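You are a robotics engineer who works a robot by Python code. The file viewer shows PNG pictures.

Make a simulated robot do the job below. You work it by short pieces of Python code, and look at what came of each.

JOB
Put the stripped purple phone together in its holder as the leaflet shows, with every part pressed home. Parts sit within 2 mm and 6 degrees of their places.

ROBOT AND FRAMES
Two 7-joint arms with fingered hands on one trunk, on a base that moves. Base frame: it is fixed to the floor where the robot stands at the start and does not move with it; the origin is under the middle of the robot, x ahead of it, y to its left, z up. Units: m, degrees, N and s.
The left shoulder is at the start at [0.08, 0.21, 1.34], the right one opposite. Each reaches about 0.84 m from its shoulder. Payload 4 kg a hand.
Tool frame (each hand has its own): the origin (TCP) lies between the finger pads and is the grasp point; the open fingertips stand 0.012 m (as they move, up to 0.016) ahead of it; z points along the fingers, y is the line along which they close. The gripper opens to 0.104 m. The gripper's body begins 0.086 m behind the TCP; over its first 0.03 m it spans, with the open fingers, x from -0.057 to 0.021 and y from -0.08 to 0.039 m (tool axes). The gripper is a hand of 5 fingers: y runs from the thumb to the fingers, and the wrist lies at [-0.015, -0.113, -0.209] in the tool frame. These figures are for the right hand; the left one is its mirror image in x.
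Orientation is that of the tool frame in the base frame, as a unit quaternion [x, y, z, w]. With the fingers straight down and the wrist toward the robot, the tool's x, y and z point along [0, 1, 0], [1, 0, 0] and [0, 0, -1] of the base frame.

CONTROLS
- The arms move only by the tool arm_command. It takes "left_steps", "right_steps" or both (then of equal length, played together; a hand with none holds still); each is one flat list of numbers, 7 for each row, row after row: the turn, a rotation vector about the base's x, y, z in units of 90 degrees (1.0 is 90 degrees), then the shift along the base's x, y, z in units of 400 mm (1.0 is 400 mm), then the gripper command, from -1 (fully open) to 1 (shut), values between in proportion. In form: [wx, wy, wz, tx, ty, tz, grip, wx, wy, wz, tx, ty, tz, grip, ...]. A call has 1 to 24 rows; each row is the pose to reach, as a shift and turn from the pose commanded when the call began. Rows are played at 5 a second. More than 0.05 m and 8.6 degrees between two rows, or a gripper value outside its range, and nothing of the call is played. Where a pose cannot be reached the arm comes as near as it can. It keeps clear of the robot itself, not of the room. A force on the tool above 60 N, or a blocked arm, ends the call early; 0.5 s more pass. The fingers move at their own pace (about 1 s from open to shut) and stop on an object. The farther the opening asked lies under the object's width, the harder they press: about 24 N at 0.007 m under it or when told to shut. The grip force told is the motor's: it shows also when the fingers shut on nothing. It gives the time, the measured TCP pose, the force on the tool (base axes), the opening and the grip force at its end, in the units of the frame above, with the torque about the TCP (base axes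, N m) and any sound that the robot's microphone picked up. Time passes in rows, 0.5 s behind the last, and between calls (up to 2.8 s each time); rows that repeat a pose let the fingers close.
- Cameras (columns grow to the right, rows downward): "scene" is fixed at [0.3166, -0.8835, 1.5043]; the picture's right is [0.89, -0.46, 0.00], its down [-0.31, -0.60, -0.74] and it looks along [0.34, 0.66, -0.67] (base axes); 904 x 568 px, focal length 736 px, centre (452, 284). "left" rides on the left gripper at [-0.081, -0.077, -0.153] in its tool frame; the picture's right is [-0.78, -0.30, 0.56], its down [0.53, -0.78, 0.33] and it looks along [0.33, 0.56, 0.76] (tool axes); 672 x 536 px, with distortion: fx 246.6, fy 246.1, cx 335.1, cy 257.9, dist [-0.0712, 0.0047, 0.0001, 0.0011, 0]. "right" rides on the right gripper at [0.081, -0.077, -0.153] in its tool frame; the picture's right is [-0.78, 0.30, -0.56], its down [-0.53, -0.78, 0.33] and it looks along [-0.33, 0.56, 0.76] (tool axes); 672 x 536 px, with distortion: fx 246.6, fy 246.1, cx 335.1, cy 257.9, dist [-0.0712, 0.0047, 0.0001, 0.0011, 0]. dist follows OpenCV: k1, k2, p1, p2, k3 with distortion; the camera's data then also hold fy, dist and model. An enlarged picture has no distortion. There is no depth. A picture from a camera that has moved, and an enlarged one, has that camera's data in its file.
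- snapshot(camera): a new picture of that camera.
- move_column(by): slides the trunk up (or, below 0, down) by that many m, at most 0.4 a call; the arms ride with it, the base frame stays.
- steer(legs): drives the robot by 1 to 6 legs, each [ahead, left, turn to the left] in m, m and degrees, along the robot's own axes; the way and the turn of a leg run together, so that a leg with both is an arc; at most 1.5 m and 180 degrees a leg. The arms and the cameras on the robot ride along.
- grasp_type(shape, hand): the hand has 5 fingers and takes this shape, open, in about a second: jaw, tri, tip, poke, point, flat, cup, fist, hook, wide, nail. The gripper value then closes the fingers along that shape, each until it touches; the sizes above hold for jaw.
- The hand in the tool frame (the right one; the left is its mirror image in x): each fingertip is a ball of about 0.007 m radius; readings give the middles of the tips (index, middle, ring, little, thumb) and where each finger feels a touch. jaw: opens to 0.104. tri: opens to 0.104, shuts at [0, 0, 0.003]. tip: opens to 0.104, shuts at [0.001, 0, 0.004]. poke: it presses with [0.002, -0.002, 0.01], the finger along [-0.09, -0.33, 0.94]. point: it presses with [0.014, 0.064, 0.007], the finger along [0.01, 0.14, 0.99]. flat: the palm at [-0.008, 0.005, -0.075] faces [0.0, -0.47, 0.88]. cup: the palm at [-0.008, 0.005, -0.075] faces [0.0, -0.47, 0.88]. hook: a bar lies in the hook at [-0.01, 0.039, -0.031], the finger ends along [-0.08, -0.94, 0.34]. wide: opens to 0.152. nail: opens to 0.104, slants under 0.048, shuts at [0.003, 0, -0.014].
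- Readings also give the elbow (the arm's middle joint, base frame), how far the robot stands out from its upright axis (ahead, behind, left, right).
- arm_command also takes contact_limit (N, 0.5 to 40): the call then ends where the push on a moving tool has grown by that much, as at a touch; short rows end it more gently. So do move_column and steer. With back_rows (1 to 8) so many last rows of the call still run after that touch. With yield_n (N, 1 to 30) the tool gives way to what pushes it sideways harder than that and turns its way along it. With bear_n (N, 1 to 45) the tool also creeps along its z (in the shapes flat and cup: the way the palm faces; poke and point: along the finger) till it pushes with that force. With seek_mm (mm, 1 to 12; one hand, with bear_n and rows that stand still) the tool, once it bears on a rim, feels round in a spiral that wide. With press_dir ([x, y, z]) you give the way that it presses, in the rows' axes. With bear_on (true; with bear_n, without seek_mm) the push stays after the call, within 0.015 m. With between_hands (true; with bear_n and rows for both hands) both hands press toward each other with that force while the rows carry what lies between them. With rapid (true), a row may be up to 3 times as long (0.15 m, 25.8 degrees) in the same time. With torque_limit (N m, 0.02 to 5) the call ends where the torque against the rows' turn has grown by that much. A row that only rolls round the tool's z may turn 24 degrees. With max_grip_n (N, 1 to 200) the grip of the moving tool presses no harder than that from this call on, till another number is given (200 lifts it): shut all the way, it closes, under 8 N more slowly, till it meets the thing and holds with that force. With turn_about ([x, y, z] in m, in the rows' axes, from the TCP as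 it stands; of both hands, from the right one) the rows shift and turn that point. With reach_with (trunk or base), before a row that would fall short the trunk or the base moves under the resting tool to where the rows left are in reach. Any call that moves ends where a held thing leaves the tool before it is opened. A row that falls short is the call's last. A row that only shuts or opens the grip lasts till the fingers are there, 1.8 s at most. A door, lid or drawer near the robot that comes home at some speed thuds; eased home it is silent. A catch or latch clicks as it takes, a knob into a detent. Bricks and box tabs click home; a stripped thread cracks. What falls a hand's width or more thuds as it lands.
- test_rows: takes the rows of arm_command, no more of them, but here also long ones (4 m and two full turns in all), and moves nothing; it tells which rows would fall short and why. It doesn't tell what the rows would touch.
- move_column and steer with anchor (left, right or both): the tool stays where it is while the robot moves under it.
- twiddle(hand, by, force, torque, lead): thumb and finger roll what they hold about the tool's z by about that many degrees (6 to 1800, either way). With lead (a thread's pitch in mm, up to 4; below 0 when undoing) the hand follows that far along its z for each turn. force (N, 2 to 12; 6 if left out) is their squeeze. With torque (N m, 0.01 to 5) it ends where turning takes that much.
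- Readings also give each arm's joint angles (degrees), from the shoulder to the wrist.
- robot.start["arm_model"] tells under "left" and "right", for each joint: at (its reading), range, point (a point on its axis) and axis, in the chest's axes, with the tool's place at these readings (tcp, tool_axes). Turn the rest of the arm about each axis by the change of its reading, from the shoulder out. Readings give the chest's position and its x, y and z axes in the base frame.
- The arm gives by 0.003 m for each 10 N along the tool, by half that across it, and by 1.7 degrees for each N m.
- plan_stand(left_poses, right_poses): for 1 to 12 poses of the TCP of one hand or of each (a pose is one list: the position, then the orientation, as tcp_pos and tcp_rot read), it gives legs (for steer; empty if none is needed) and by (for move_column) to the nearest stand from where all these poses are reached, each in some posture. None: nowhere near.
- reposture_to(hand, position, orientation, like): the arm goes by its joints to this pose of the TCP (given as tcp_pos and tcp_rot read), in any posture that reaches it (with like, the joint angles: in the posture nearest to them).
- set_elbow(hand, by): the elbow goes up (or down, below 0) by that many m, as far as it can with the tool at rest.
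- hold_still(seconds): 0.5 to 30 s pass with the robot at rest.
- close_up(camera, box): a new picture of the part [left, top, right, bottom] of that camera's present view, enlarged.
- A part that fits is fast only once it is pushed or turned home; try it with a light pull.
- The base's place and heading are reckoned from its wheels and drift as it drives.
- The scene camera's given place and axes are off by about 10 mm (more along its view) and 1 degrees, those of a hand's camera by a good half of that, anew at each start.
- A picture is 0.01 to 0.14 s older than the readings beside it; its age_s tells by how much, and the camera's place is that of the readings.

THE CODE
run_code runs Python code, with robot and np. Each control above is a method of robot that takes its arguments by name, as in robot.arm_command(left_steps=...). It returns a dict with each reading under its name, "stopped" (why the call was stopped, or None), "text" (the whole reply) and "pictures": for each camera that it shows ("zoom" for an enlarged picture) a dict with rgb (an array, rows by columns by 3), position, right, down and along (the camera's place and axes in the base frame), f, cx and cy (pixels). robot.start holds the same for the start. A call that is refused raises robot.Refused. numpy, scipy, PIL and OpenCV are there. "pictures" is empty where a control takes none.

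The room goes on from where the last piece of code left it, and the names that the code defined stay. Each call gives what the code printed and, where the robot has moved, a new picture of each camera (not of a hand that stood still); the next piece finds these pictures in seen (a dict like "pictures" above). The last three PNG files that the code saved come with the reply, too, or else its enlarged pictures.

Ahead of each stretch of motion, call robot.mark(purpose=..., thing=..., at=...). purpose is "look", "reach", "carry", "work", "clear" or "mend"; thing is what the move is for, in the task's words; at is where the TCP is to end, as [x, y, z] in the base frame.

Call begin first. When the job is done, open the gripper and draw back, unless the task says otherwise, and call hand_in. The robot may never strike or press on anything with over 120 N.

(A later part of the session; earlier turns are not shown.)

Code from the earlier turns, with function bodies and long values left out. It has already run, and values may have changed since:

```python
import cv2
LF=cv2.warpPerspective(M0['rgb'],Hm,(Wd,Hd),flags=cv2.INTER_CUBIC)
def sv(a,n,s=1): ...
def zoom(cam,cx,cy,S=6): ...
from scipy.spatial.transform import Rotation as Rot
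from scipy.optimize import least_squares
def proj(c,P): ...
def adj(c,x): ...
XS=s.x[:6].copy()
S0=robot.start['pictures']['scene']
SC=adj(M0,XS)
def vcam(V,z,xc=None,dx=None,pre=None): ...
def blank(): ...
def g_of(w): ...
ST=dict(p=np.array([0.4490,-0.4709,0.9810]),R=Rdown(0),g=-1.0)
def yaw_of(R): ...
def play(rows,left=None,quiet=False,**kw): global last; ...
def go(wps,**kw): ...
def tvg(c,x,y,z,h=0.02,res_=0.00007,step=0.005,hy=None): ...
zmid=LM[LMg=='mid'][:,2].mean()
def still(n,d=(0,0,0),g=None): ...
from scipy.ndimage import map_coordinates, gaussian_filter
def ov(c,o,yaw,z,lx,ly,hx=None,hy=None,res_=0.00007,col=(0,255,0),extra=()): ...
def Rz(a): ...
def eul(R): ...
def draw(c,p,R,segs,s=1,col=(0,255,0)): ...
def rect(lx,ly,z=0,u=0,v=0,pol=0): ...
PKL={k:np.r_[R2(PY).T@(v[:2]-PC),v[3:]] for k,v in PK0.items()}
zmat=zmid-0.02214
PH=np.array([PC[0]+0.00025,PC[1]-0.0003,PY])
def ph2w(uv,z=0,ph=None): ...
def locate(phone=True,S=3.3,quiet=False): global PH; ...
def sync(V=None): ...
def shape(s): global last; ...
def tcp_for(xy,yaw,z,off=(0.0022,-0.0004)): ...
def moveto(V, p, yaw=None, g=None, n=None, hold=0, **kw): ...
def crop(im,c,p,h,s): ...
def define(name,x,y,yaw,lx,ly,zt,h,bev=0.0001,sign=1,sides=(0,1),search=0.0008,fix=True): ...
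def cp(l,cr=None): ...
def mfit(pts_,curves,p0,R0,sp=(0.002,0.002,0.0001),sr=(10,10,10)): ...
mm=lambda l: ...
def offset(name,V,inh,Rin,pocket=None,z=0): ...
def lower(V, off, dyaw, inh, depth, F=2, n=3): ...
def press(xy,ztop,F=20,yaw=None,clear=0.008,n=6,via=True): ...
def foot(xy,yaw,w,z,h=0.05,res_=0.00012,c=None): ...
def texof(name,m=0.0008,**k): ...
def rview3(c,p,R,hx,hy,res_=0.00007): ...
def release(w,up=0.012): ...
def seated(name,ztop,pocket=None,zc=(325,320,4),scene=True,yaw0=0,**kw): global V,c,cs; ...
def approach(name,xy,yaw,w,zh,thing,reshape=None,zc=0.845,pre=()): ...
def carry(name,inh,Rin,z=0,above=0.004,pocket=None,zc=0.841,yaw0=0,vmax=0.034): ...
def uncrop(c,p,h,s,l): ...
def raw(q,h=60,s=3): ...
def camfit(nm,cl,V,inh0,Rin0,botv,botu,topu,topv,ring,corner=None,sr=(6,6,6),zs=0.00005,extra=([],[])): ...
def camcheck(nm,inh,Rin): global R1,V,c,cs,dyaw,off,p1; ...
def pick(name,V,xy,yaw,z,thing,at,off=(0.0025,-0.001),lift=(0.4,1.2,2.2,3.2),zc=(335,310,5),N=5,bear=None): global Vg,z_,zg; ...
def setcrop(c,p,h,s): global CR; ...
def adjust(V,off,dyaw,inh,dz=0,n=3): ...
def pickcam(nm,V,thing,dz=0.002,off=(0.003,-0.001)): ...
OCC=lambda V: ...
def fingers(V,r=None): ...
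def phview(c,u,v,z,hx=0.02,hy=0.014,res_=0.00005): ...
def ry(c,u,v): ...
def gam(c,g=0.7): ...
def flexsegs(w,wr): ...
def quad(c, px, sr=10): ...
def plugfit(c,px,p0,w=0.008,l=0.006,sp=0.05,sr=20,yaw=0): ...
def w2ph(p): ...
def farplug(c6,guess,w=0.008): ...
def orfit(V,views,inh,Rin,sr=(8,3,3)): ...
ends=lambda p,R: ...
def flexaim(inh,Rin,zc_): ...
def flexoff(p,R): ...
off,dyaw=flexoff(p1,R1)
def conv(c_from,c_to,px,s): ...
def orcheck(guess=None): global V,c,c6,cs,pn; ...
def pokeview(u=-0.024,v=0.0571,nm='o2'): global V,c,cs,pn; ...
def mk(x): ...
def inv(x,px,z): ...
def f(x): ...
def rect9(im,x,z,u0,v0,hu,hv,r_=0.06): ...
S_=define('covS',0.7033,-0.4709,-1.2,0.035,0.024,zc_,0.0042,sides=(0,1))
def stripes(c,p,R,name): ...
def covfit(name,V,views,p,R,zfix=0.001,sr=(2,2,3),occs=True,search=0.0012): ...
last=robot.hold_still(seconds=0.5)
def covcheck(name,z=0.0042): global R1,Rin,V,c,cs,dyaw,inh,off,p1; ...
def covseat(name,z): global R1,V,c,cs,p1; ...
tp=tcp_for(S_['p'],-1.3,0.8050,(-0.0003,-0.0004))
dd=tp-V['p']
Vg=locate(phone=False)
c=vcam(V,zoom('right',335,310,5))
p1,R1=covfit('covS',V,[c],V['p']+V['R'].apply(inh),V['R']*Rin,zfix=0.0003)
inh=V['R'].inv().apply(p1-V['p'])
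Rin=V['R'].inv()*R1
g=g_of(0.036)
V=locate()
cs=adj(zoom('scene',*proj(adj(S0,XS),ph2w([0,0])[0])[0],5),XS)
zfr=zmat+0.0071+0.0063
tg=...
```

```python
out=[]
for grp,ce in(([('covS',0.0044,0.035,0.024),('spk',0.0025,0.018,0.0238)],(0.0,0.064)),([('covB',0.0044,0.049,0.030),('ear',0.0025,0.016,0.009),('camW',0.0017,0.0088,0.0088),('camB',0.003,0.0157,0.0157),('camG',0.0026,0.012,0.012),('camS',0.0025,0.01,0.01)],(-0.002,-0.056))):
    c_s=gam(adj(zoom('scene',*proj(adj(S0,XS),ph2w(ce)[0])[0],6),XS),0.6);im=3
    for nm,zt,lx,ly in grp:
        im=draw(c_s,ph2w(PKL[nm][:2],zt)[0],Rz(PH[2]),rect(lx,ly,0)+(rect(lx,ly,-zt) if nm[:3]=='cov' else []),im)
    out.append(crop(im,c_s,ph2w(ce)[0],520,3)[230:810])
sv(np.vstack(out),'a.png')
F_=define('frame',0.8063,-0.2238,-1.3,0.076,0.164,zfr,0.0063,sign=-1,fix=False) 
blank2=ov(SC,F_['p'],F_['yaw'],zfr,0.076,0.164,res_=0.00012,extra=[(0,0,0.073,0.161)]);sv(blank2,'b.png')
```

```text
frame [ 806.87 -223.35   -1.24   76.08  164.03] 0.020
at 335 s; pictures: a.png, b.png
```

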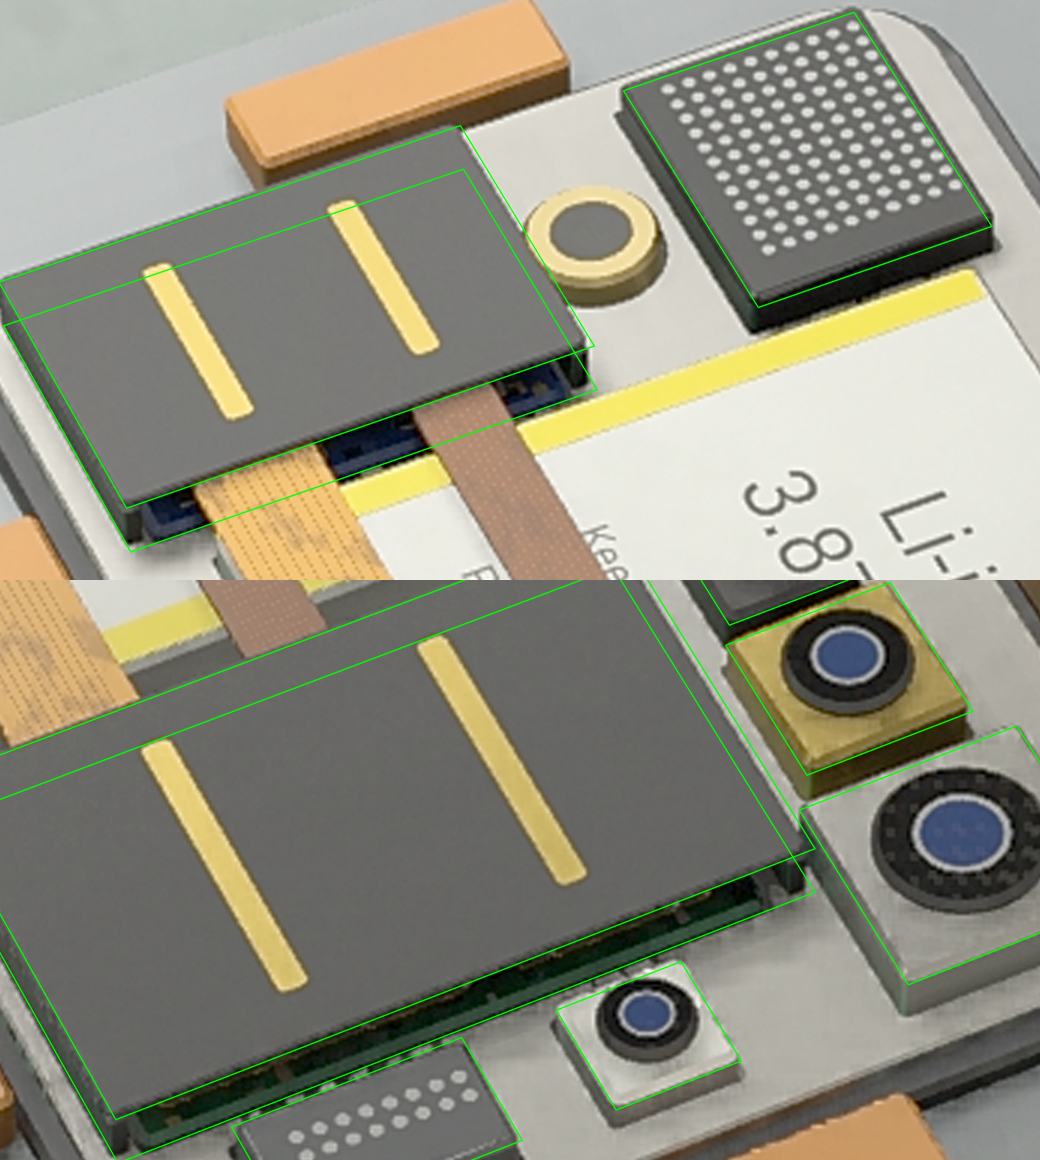

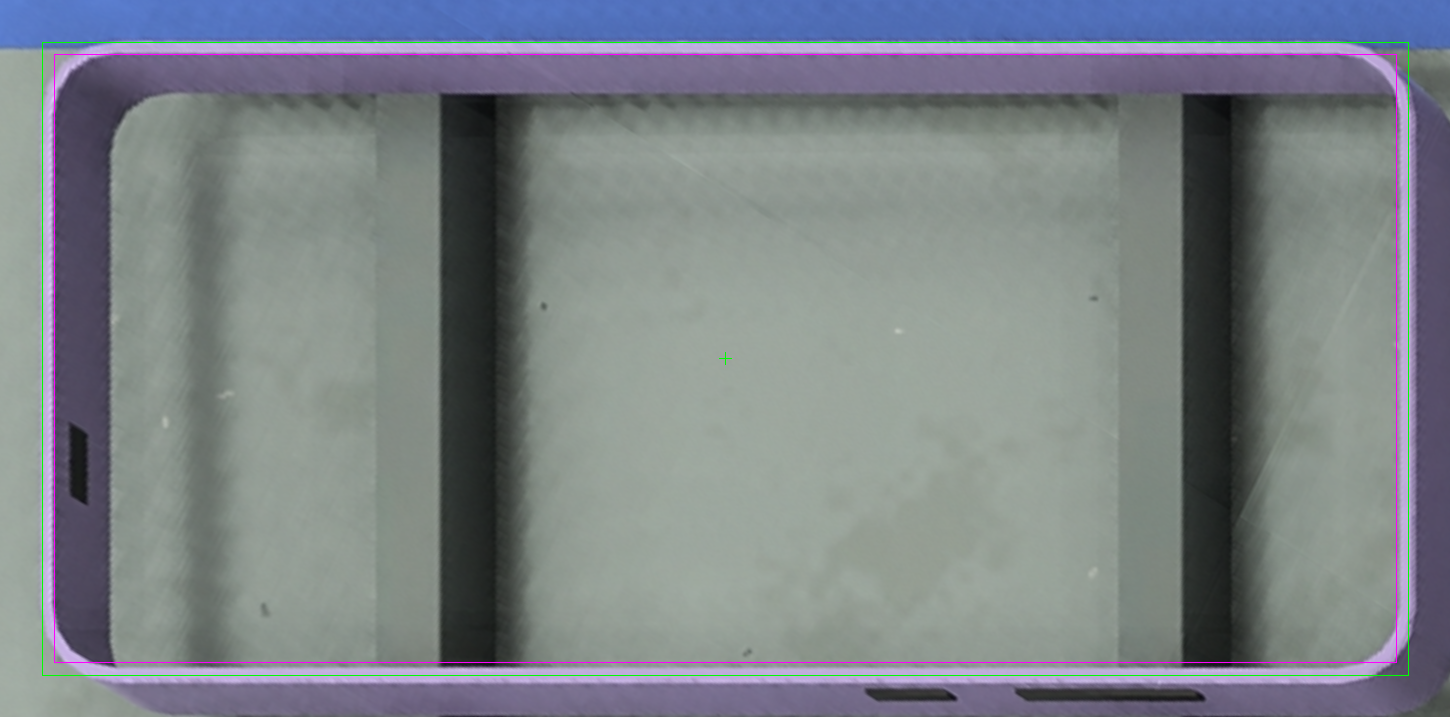

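```python
def rr_pts(lx,ly,r=0.009,step=0.002,m=0.0):
    P=[];N=[]
    for n,h,l in(((1,0),lx/2,ly/2),((-1,0),lx/2,ly/2),((0,1),ly/2,lx/2),((0,-1),ly/2,lx/2)):
        n=np.array(n,float);t=np.array([-n[1],n[0]])
        for a in np.arange(-(l-r-m),l-r-m+1e-9,step): P.append([*(n*h+t*a),0]);N.append([*n,0])
    return np.array(P),np.array(N)
def rr_segs(lx,ly,z=0,r=0.009):
    Q=[]
    for (sx,sy,a0) in((1,1,0),(-1,1,90),(-1,-1,180),(1,-1,270)):
        for a in np.radians(np.linspace(a0,a0+90,6)): Q.append([sx*(lx/2-r)+r*np.cos(a),sy*(ly/2-r)+r*np.sin(a),z])
    Q=np.array(Q);return [(Q[i],Q[(i+1)%len(Q)],0) for i in range(len(Q))]
def rim_obs(c,p,R,search,dims=(0.075,0.1628),bw=0.0015):
    P,N=rr_pts(*dims,step=0.0015);W=p+R.apply(P);uv=proj(c,W);H,Wd=c['rgb'].shape[:2]
    ok=(uv[:,0]>15)&(uv[:,0]<Wd-15)&(uv[:,1]>15)&(uv[:,1]<H-15)&((W-c['position'])@c['along']>0.05)
    st=0.00005;ds=np.arange(-search-0.002,search+0.002+1e-9,st);k=int(bw/st/2);out=[]
    for j in np.where(ok)[0]:
        t=np.array([-N[j,1],N[j,0],0]);I=0
        for a in(-0.0005,0,0.0005):
            q=proj(c,p+R.apply(P[j]+t*a+ds[:,None]*N[j]));I=I+np.stack([map_coordinates(c['rgb'][...,ch],q.T[::-1],order=1,mode='nearest',output=np.float32) for ch in range(3)],1)/3
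        q=proj(c,p+R.apply(P[j]+ds[:,None]*N[j]))
        pur=(np.minimum(I[:,0],I[:,2])-I[:,1])/(I.mean(1)+10);S=np.clip(pur/0.05,0,1)*(I[:,0]+I[:,2])/2
        g=np.gradient(gaussian_filter1d(S,2));n=len(ds);lo=int(0.002/st)
        best=None
        for m in range(lo,n-lo):
            a=m-k-6+np.argmax(g[m-k-6:m-k+7]);b=m+k-6+np.argmin(g[m+k-6:m+k+7]);sc=min(g[a],-g[b])
            if best is None or sc>best[0]: best=(sc,a,b)
        sc,a,b=best
        if sc>1.5 and pur[(a+b)//2]>0.05: out.append((P[j],N[j],(q[a]+q[b])/2,(b-a)*st))
    return out
from scipy.ndimage import gaussian_filter1d
def framefit(views,p,R,sp=(0.003,0.003,0.003),sr=(3,3,3),searches=(0.002,0.0008),dims=(0.075,0.1628),free=False):
    x=np.zeros(8);p0,R0=p,R
    for srch in searches:
        O=[rim_obs(c,p,R,srch,dims) for c in views]
        def f(x,split=False):
            pp=p0+x[:3];RR=R0*Rot.from_rotvec(x[3:6]);r=[]
            for c,o in zip(views,O):
                if not o: r.append(np.zeros(0));continue
                P=np.array([a[0] for a in o]);N=np.array([a[1] for a in o]);U=np.array([a[2] for a in o]);P=P+N*np.r_[x[6:],0]/2;T=np.c_[-N[:,1],N[:,0],N[:,2]]
                W=pp+RR.apply(P);A=proj(c,W);t=proj(c,W+RR.apply(T)*1e-4)-A;t/=np.linalg.norm(t,axis=1)[:,None];s=c['f']/((W-c['position'])@c['along'])
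                r.append(((U-A)[:,0]*t[:,1]-(U-A)[:,1]*t[:,0])/s/0.0001)
            return r if split else np.concatenate(r+[x[:3]/sp,x[3:6]/np.radians(sr),x[6:]/(0.002 if free else 1e-6)])
        s=least_squares(f,x,loss='cauchy',x_scale=[1e-4]*3+[1e-3]*3+[1e-4]*2);x=s.x;p=p0+x[:3];R=R0*Rot.from_rotvec(x[3:6])
    print('rim',[(len(r),round(float(np.median(abs(r))),2)) for r in f(x,True) if len(r)],'bw %.2f'%(1000*np.median([a[3] for o in O for a in o])),'dims',np.round((np.array(dims)+x[6:])*1000,2),p,eul(R))
    return p,R
zs_=[vcam(V,zoom('right',*z)) for z in((290,205,6),(350,265,6))]
p1,R1=framefit([SC]+zs_,np.array([0.8063,-0.2239,zfr]),Rz(-1.25),sr=(0.2,0.2,2),free=True)
sv(draw(zs_[0],p1,R1,rr_segs(0.0764,0.1642)+rr_segs(0.0764,0.1642,-0.0063),1.6),'a.png')
print(p1[2]-zmat)
```

```text
rim [(272, 0.16), (118, 0.22), (115, 0.38)] bw 1.60 dims [ 75.32 163.24] [ 0.8064 -0.2237  0.8161] [-1.25  0.03 -0.01]
0.013501913990116798
at 335 s; pictures: a.png
```

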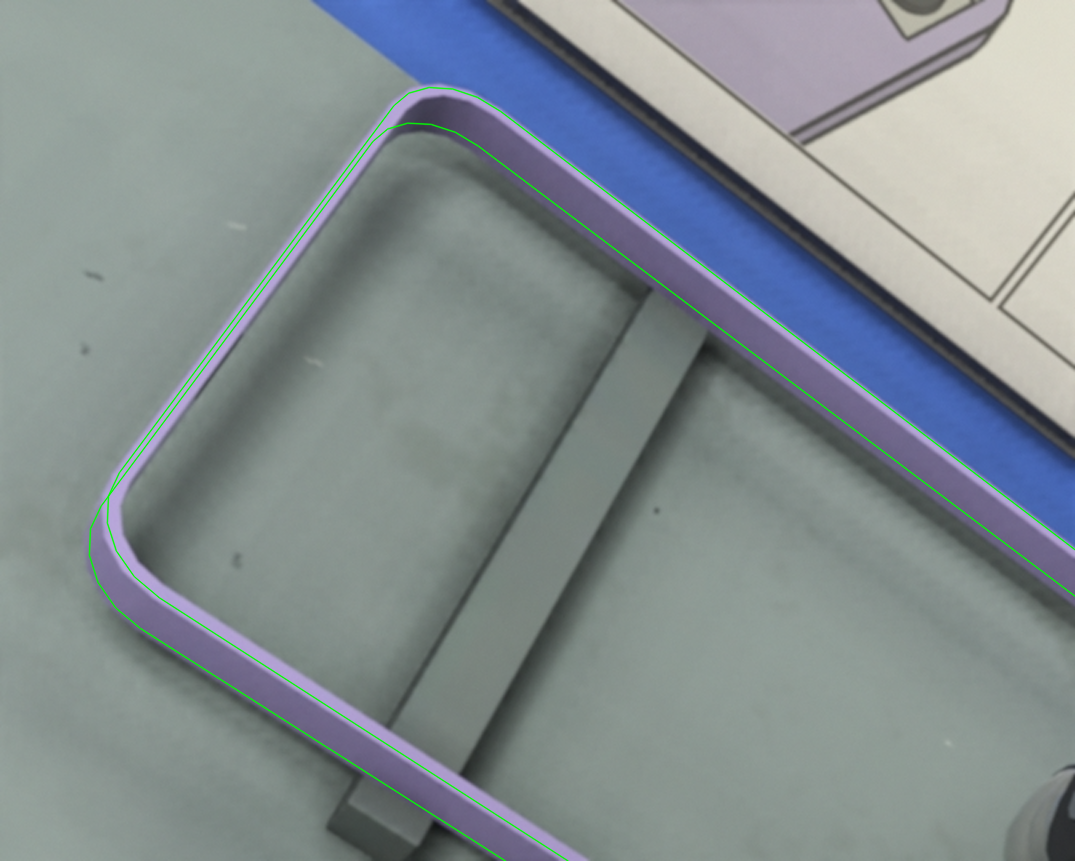

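```python
FD=(0.0753,0.1632);F_['p']=p1.copy();F_['yaw']=-1.25;F_['lx'],F_['ly'],F_['h']=0.0769,0.1648,0.0064
sync(V);OFT=(0.0,0.0);g=g_of(0.086)
go([(tcp_for(F_['p']-[0.01,0,0],-1.3,0.843,OFT),None,g),(tcp_for(F_['p'],-1.3,0.837,OFT),None,g),(tcp_for(F_['p'],-1.3,0.829,OFT),None,g)],vmax=0.02)
V=locate();print(last['right_fingertips'])
zs_=[vcam(V,zoom('right',*z)) for z in((270,235,4),(250,310,4))]
p1,R1=framefit([SC]+zs_,F_['p'],Rz(-1.25),sr=(0.2,0.2,2),dims=FD);print(V['R'].inv().apply(p1-V['p']))
blank()
```

```text
stop: None | t 337.2 pos [0.8066, -0.2209, 0.8288] cmd [ 0.8064 -0.2237  0.829 ] yaw -1.2 F [-0.3, -0.3, -0.9] w 0.0871 gf 0.0 tips [0.0084, 0.0531, 0.0052] [-0.0008, -0.0472, 0.0043]
   > right joints allow a turn about the tool's z of: [60.0, -70.0]
fit [(26, 0.15), (116, 0.4)] tool [ 0.806  -0.2227  0.8287] yaw -1.21 z [-0.0047  0.0012] | phone [-0.08  0.13 -0.03]
[[0.0084, 0.0531, 0.0052], [-0.0093, 0.0488, 0.004], [-0.025, -0.0072, -0.0557], [-0.0373, -0.0082, -0.0622], [-0.0008, -0.0472, 0.0043]]
rim [(272, 0.18), (93, 0.2), (100, 0.27)] bw 1.55 dims [ 75.3 163.2] [ 0.8065 -0.2235  0.816 ] [-1.23  0.03  0.03]
[-0.0008  0.0007  0.0127]
at 337 s; pictures: scene, right, z.png
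```

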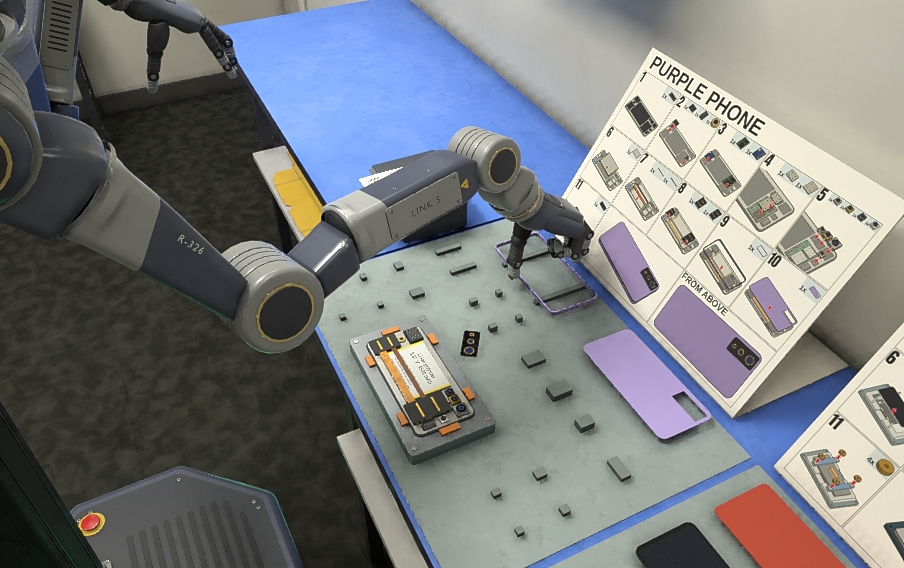

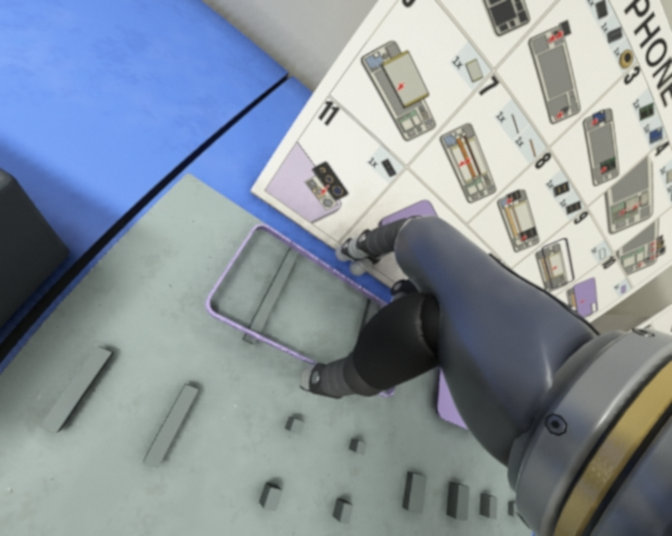

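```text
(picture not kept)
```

```python
import inspect
V=locate(phone=False)
print(V['p'],yaw_of(V['R']),last['right_fingertips'],F_)
sv(V['cam']['rgb'],'a') if False else None
```

```text
fit [(26, 0.12)] tool [ 0.806  -0.2227  0.8286] yaw -1.21 z [-0.005   0.0012] | phone [-0.08  0.13 -0.03]
[ 0.806  -0.2227  0.8286] -1.2111580278053593 [[0.0084, 0.0531, 0.0052], [-0.0093, 0.0488, 0.004], [-0.025, -0.0072, -0.0557], [-0.0373, -0.0082, -0.0622], [-0.0008, -0.0472, 0.0043]] {'p': array([ 0.8064, -0.2237,  0.8161]), 'yaw': -1.25, 'lx': 0.0769, 'ly': 0.1648, 'h': 0.0064}
at 337 s; pictures: 1580_zoom.png, 1581_zoom.png, 1582_zoom.png
```

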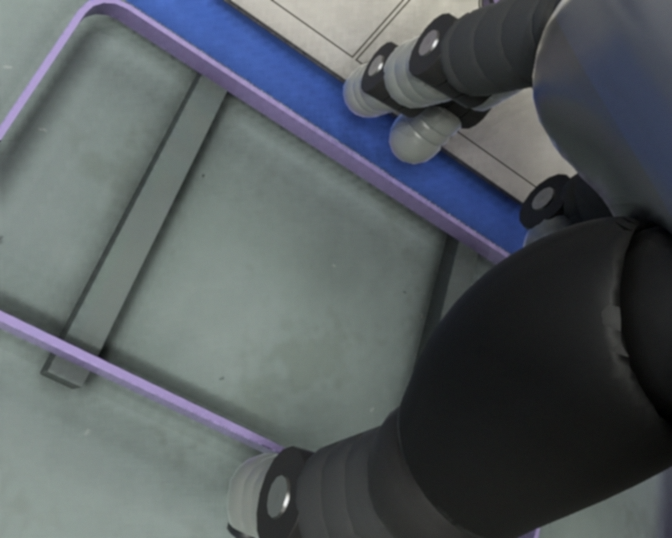

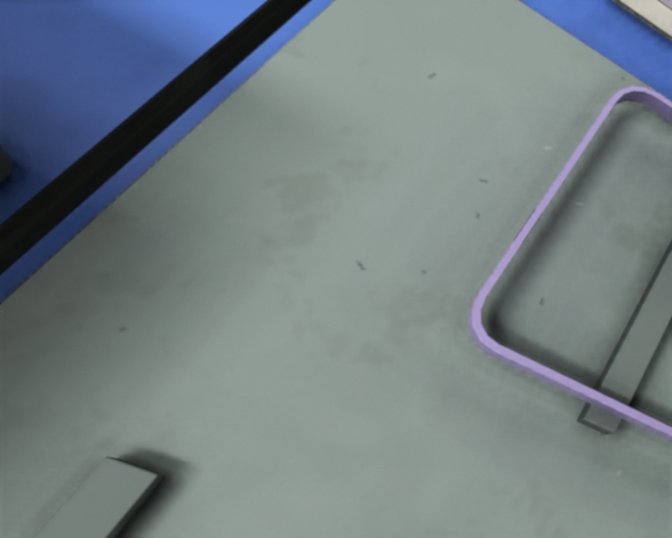

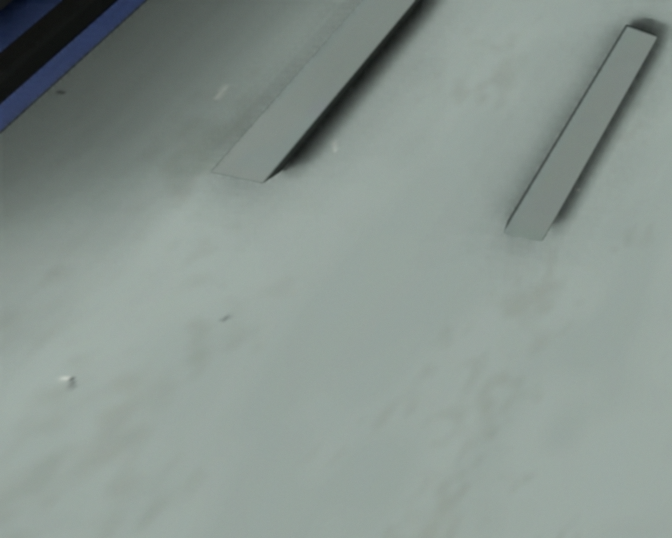

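```python
sv(LF,'lf.png',0.5)
sc=robot.snapshot(camera='scene')['pictures']['scene']
sv(sc['rgb'],'sc.png',1.5)
z=zoom('scene',520,260,3)
sv(z['rgb'],'z.png')
```

```text
at 337 s; pictures: lf.png, sc.png, z.png
```

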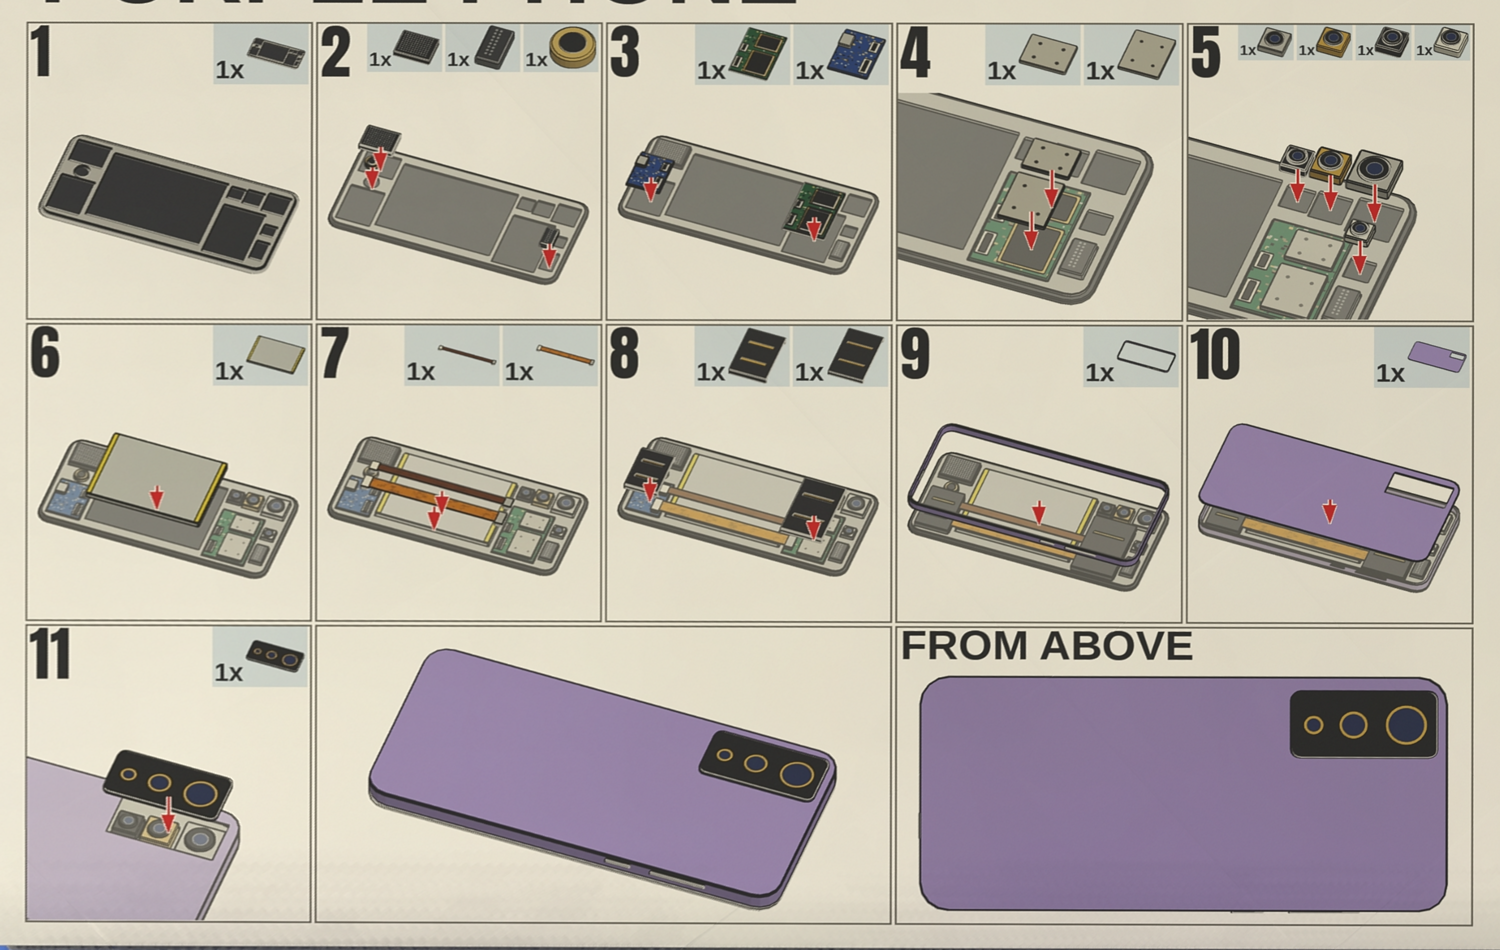

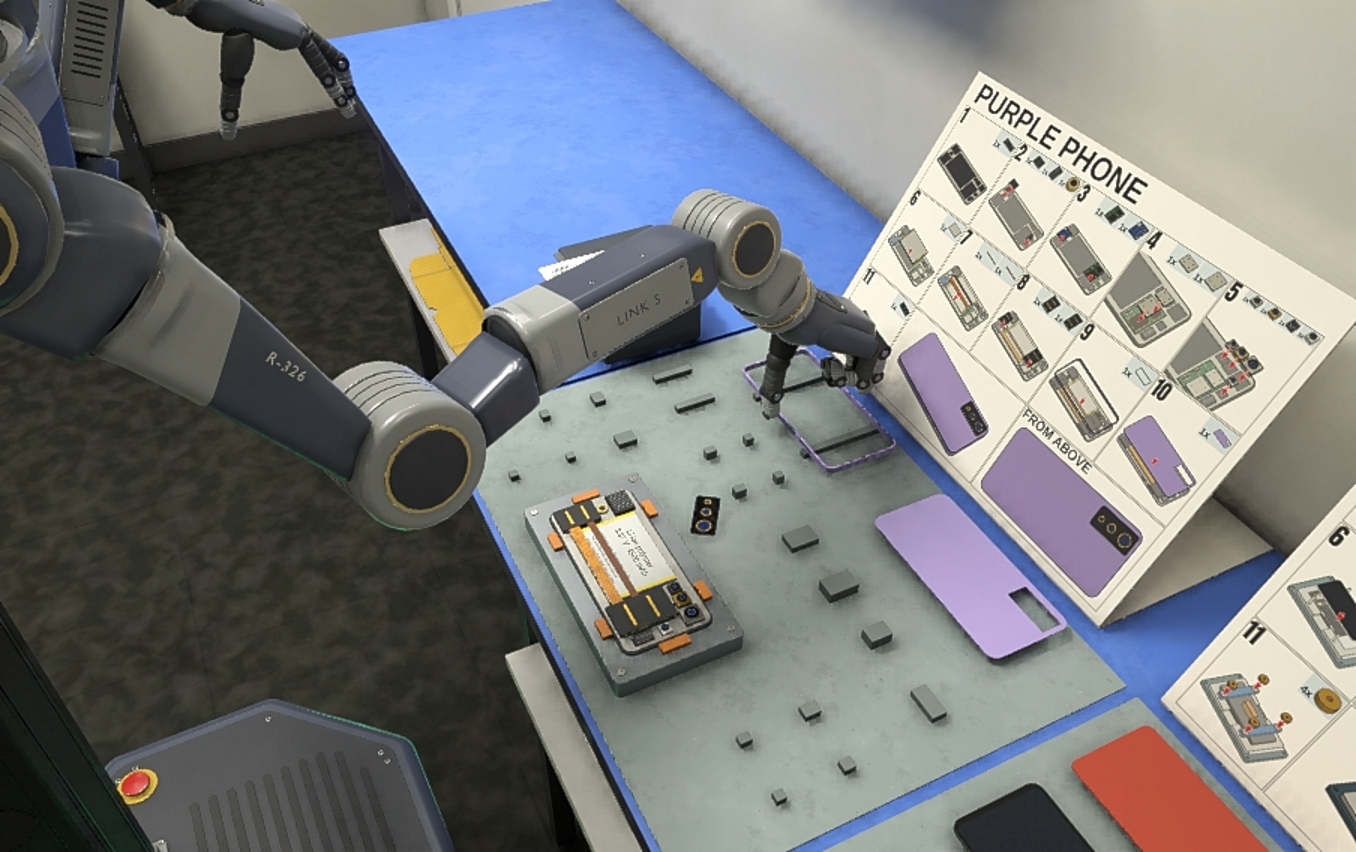

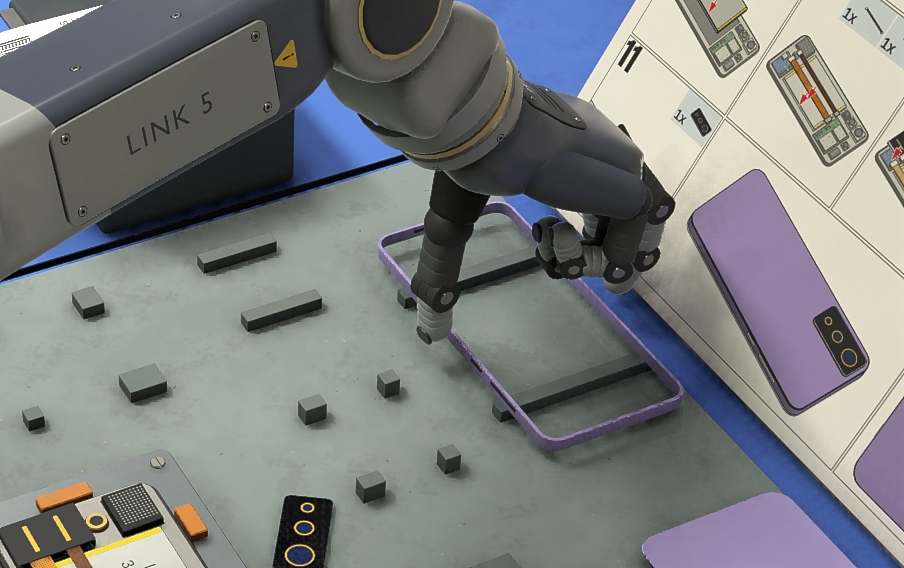

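```python
r=robot.snapshot(camera='right');print(r['text']);print([k for k in r])
print(V['R'].inv().apply(F_['p']-V['p']))
blank()
```

```text
taken
['stopped', 'text', 'taken', 'pictures']
[-0.001   0.0005  0.0125]
at 337 s; pictures: z.png
```

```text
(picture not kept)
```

```python
def drawballs(c,V,ft,im=None,rad=(0.007,0.007,0,0,0.008)):
    im=c['rgb'].copy() if im is None else im;k=im.shape[1]/c['rgb'].shape[1]
    for q,r_ in zip(ft,rad):
        if r_==0: continue
        P=V['p']+V['R'].apply(q);d=P-c['position'];d/=np.linalg.norm(d);a=np.cross(d,[0,0,1]);a/=np.linalg.norm(a);b=np.cross(d,a)
        t=np.linspace(0,2*np.pi,40);uv=(proj(c,P+r_*(np.cos(t)[:,None]*a+np.sin(t)[:,None]*b))+0.5)*k-0.5
        cv2.polylines(im,[(uv*16).astype(np.int32)],True,(255,255,0),1,cv2.LINE_AA,4)
    return im
ft=np.array(last['right_fingertips'])
c1=vcam(V,zoom('right',300,260,3));c2=adj(zoom('scene',545,255,6),XS)
for c,n in((c1,'a.png'),(c2,'b.png')):
    im=draw(c,F_['p'],Rz(F_['yaw']),rr_segs(0.0769,0.1648),1.5);sv(drawballs(c,V,ft,im),n)
```

```text
at 337 s; pictures: a.png, b.png
```

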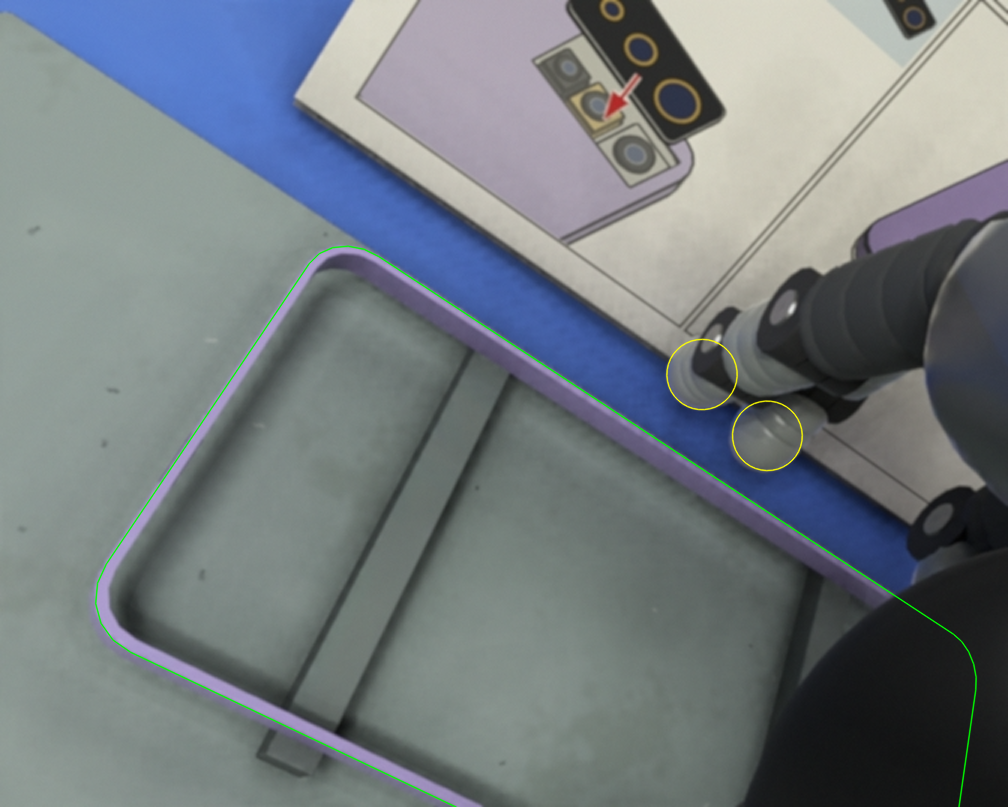

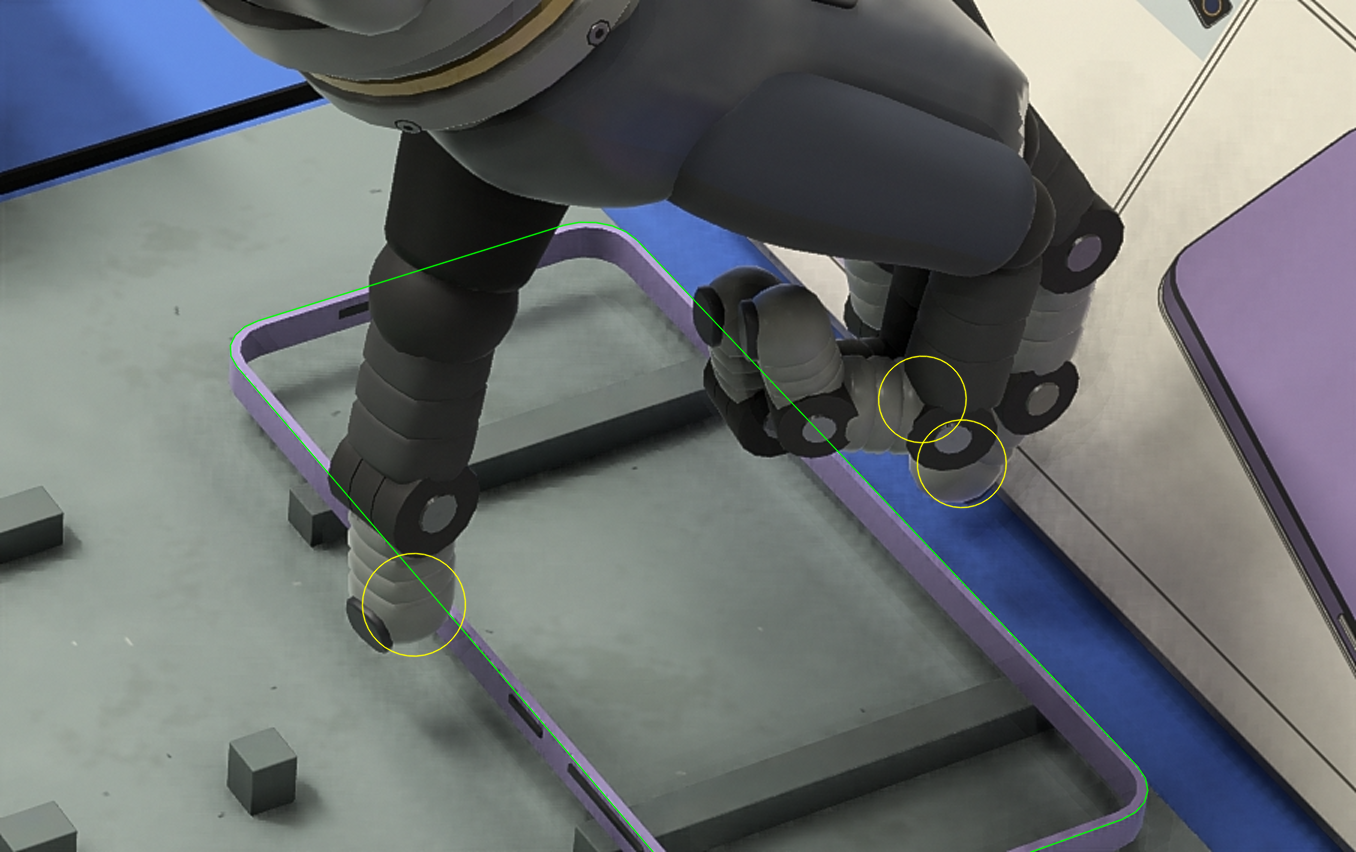

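```python
robot.mark(purpose='reach',thing='frame',at=[0.8060,-0.2227,0.8190])
r=moveto(V,[0.8060,-0.2227,0.8190],n=3,vmax=0.004,contact_limit=4)
print(r['stopped'])
V=locate(phone=False);blank()
print(V['R'].inv().apply(F_['p']-V['p']),last['right_fingertips'])
c1=vcam(V,zoom('right',300,260,3));c2=adj(zoom('scene',545,260,6),XS)
ft=np.array(last['right_fingertips'])
for c,n in((c1,'a.png'),(c2,'b.png')):
    im=draw(c,F_['p'],Rz(F_['yaw']),rr_segs(0.0769,0.1648),1.3);sv(drawballs(c,V,ft,im),n)
```

```text
stop: None | t 338.1 pos [0.8057, -0.2201, 0.8191] cmd [ 0.806  -0.2227  0.819 ] yaw -1.2 F [0.4, -0.4, 0.2] w 0.0876 gf 0.2 tips [0.0079, 0.0502, 0.004] [0.0004, -0.0505, 0.0032]
   > right joints allow a turn about the tool's z of: [60.0, -70.0]
None
fit [(26, 0.19)] tool [ 0.8064 -0.2224  0.8188] yaw -1.23 z [-0.0043  0.0014] | phone [-0.08  0.13 -0.03]
[-0.0013  0.0001  0.0027] [[0.0079, 0.0502, 0.004], [-0.0095, 0.0499, 0.0036], [-0.0252, -0.0072, -0.055], [-0.0373, -0.0082, -0.0622], [0.0004, -0.0505, 0.0032]]
at 338 s; pictures: scene, right, z.png, a.png, b.png
```

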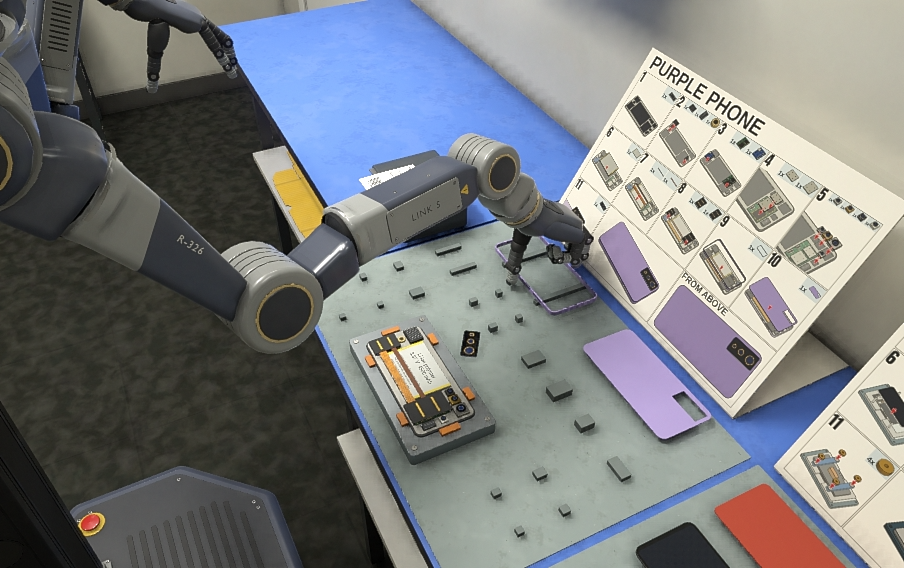

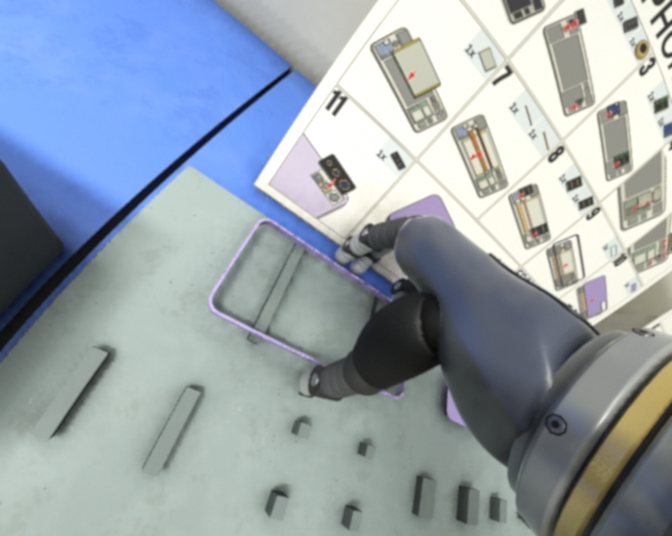

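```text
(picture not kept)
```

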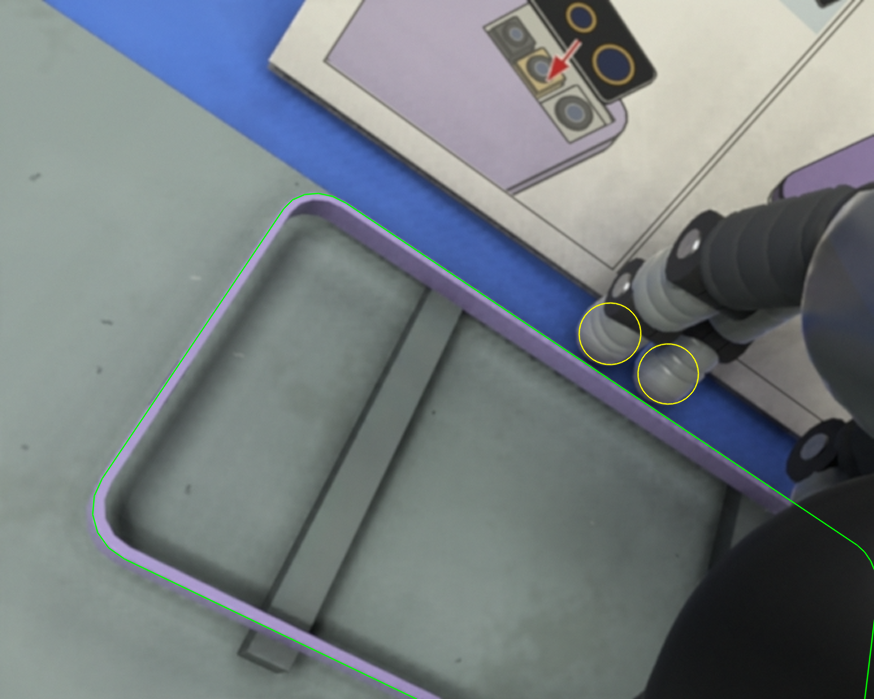

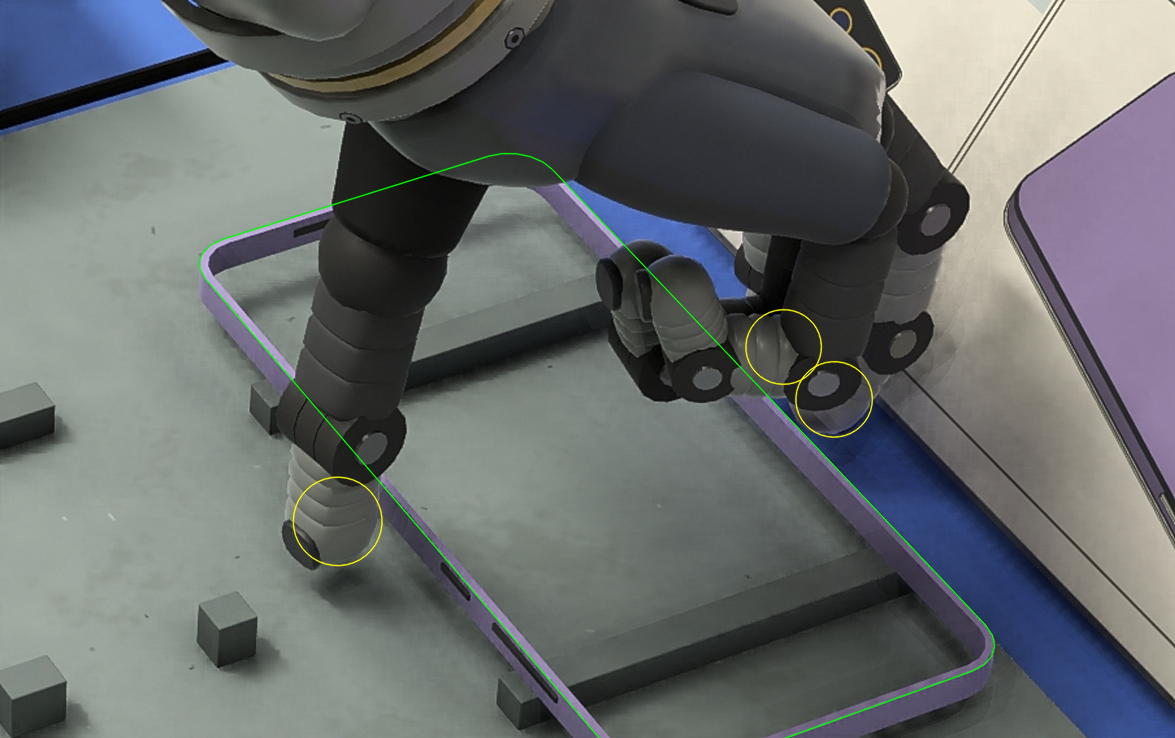

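```python
sync(V)
g0=ST['g']
r=play([[0,0,0,0,0,-0.0009,g0+0.05],[0,0,0,0,0,-0.0009,1],[0,0,0,0,0,-0.0009,1],[0,0,0,0,0,-0.0009,1]],max_grip_n=5)
print(last['right_fingertips'],last.get('right_touch'))
V=locate(phone=False);blank()
views=[vcam(V,zoom('right',270,235,4)),vcam(V,zoom('right',250,310,4)),adj(zoom('scene',545,275,6),XS)]
p,R=framefit(views,F_['p'],Rz(F_['yaw']),dims=FD)
print(V['R'].inv().apply(p-V['p']))
ft=np.array(last['right_fingertips'])
for c,n in((vcam(V,zoom('right',300,290,3)),'a.png'),(views[2],'b.png')):
    im=draw(c,p,R,rr_segs(0.0769,0.1648),1.3);sv(drawballs(c,V,ft,im),n)
```

```text
stop: None | t 339.8 pos [0.8061, -0.2225, 0.8182] cmd [ 0.8064 -0.2224  0.8179] yaw -1.2 F [-0.3, -0.1, 0.4] w 0.0733 gf 5.2 tips [0.0083, 0.0437, 0.0043] [0.0001, -0.0458, 0.003]
   > right_mean force: [0.1, -0.35, -0.22]
   > right_touch: [[0.0072, 0.0388, 0.0041], [-0.0094, 0.0365, 0.0043], -, -, [0.0, -0.039, 0.0031]]
   > right joints allow a turn about the tool's z of: [60.0, -60.0]
[[0.0083, 0.0437, 0.0043], [-0.0089, 0.043, 0.004], [-0.0252, -0.0069, -0.06], [-0.0355, -0.0073, -0.0662], [0.0001, -0.0458, 0.003]] [[0.0072, 0.0388, 0.0041], [-0.0094, 0.0365, 0.0043], None, None, [0.0, -0.039, 0.0031]]
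fit [(24, 0.13)] tool [ 0.8069 -0.2228  0.818 ] yaw -1.22 z [-0.004   0.0011] | phone [-0.08  0.13 -0.03]
rim [(83, 0.2), (85, 0.22), (183, 0.19)] bw 1.55 dims [ 75.3 163.2] [ 0.8051 -0.2234  0.8168] [-1.68 -0.   -0.16]
[-0.0007 -0.0018  0.0012]
at 340 s; pictures: scene, right, z.png, a.png, b.png
```

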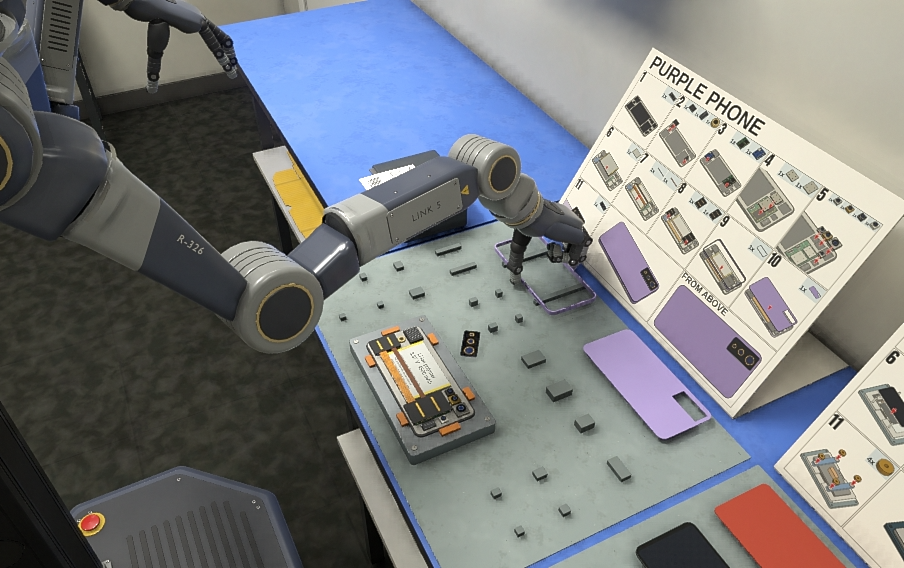

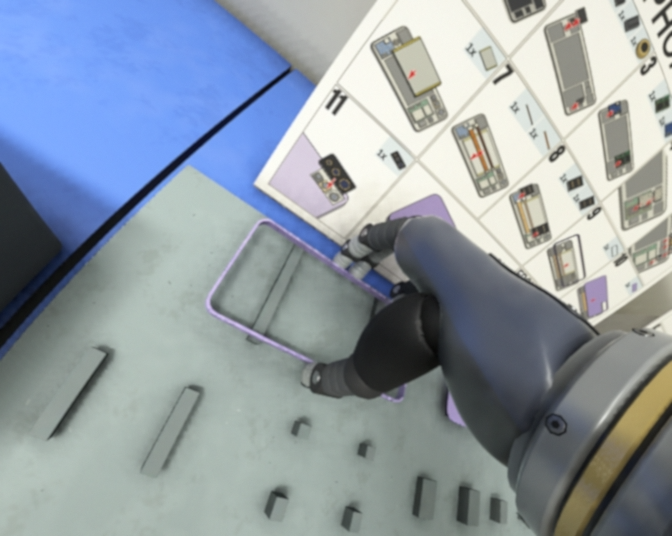

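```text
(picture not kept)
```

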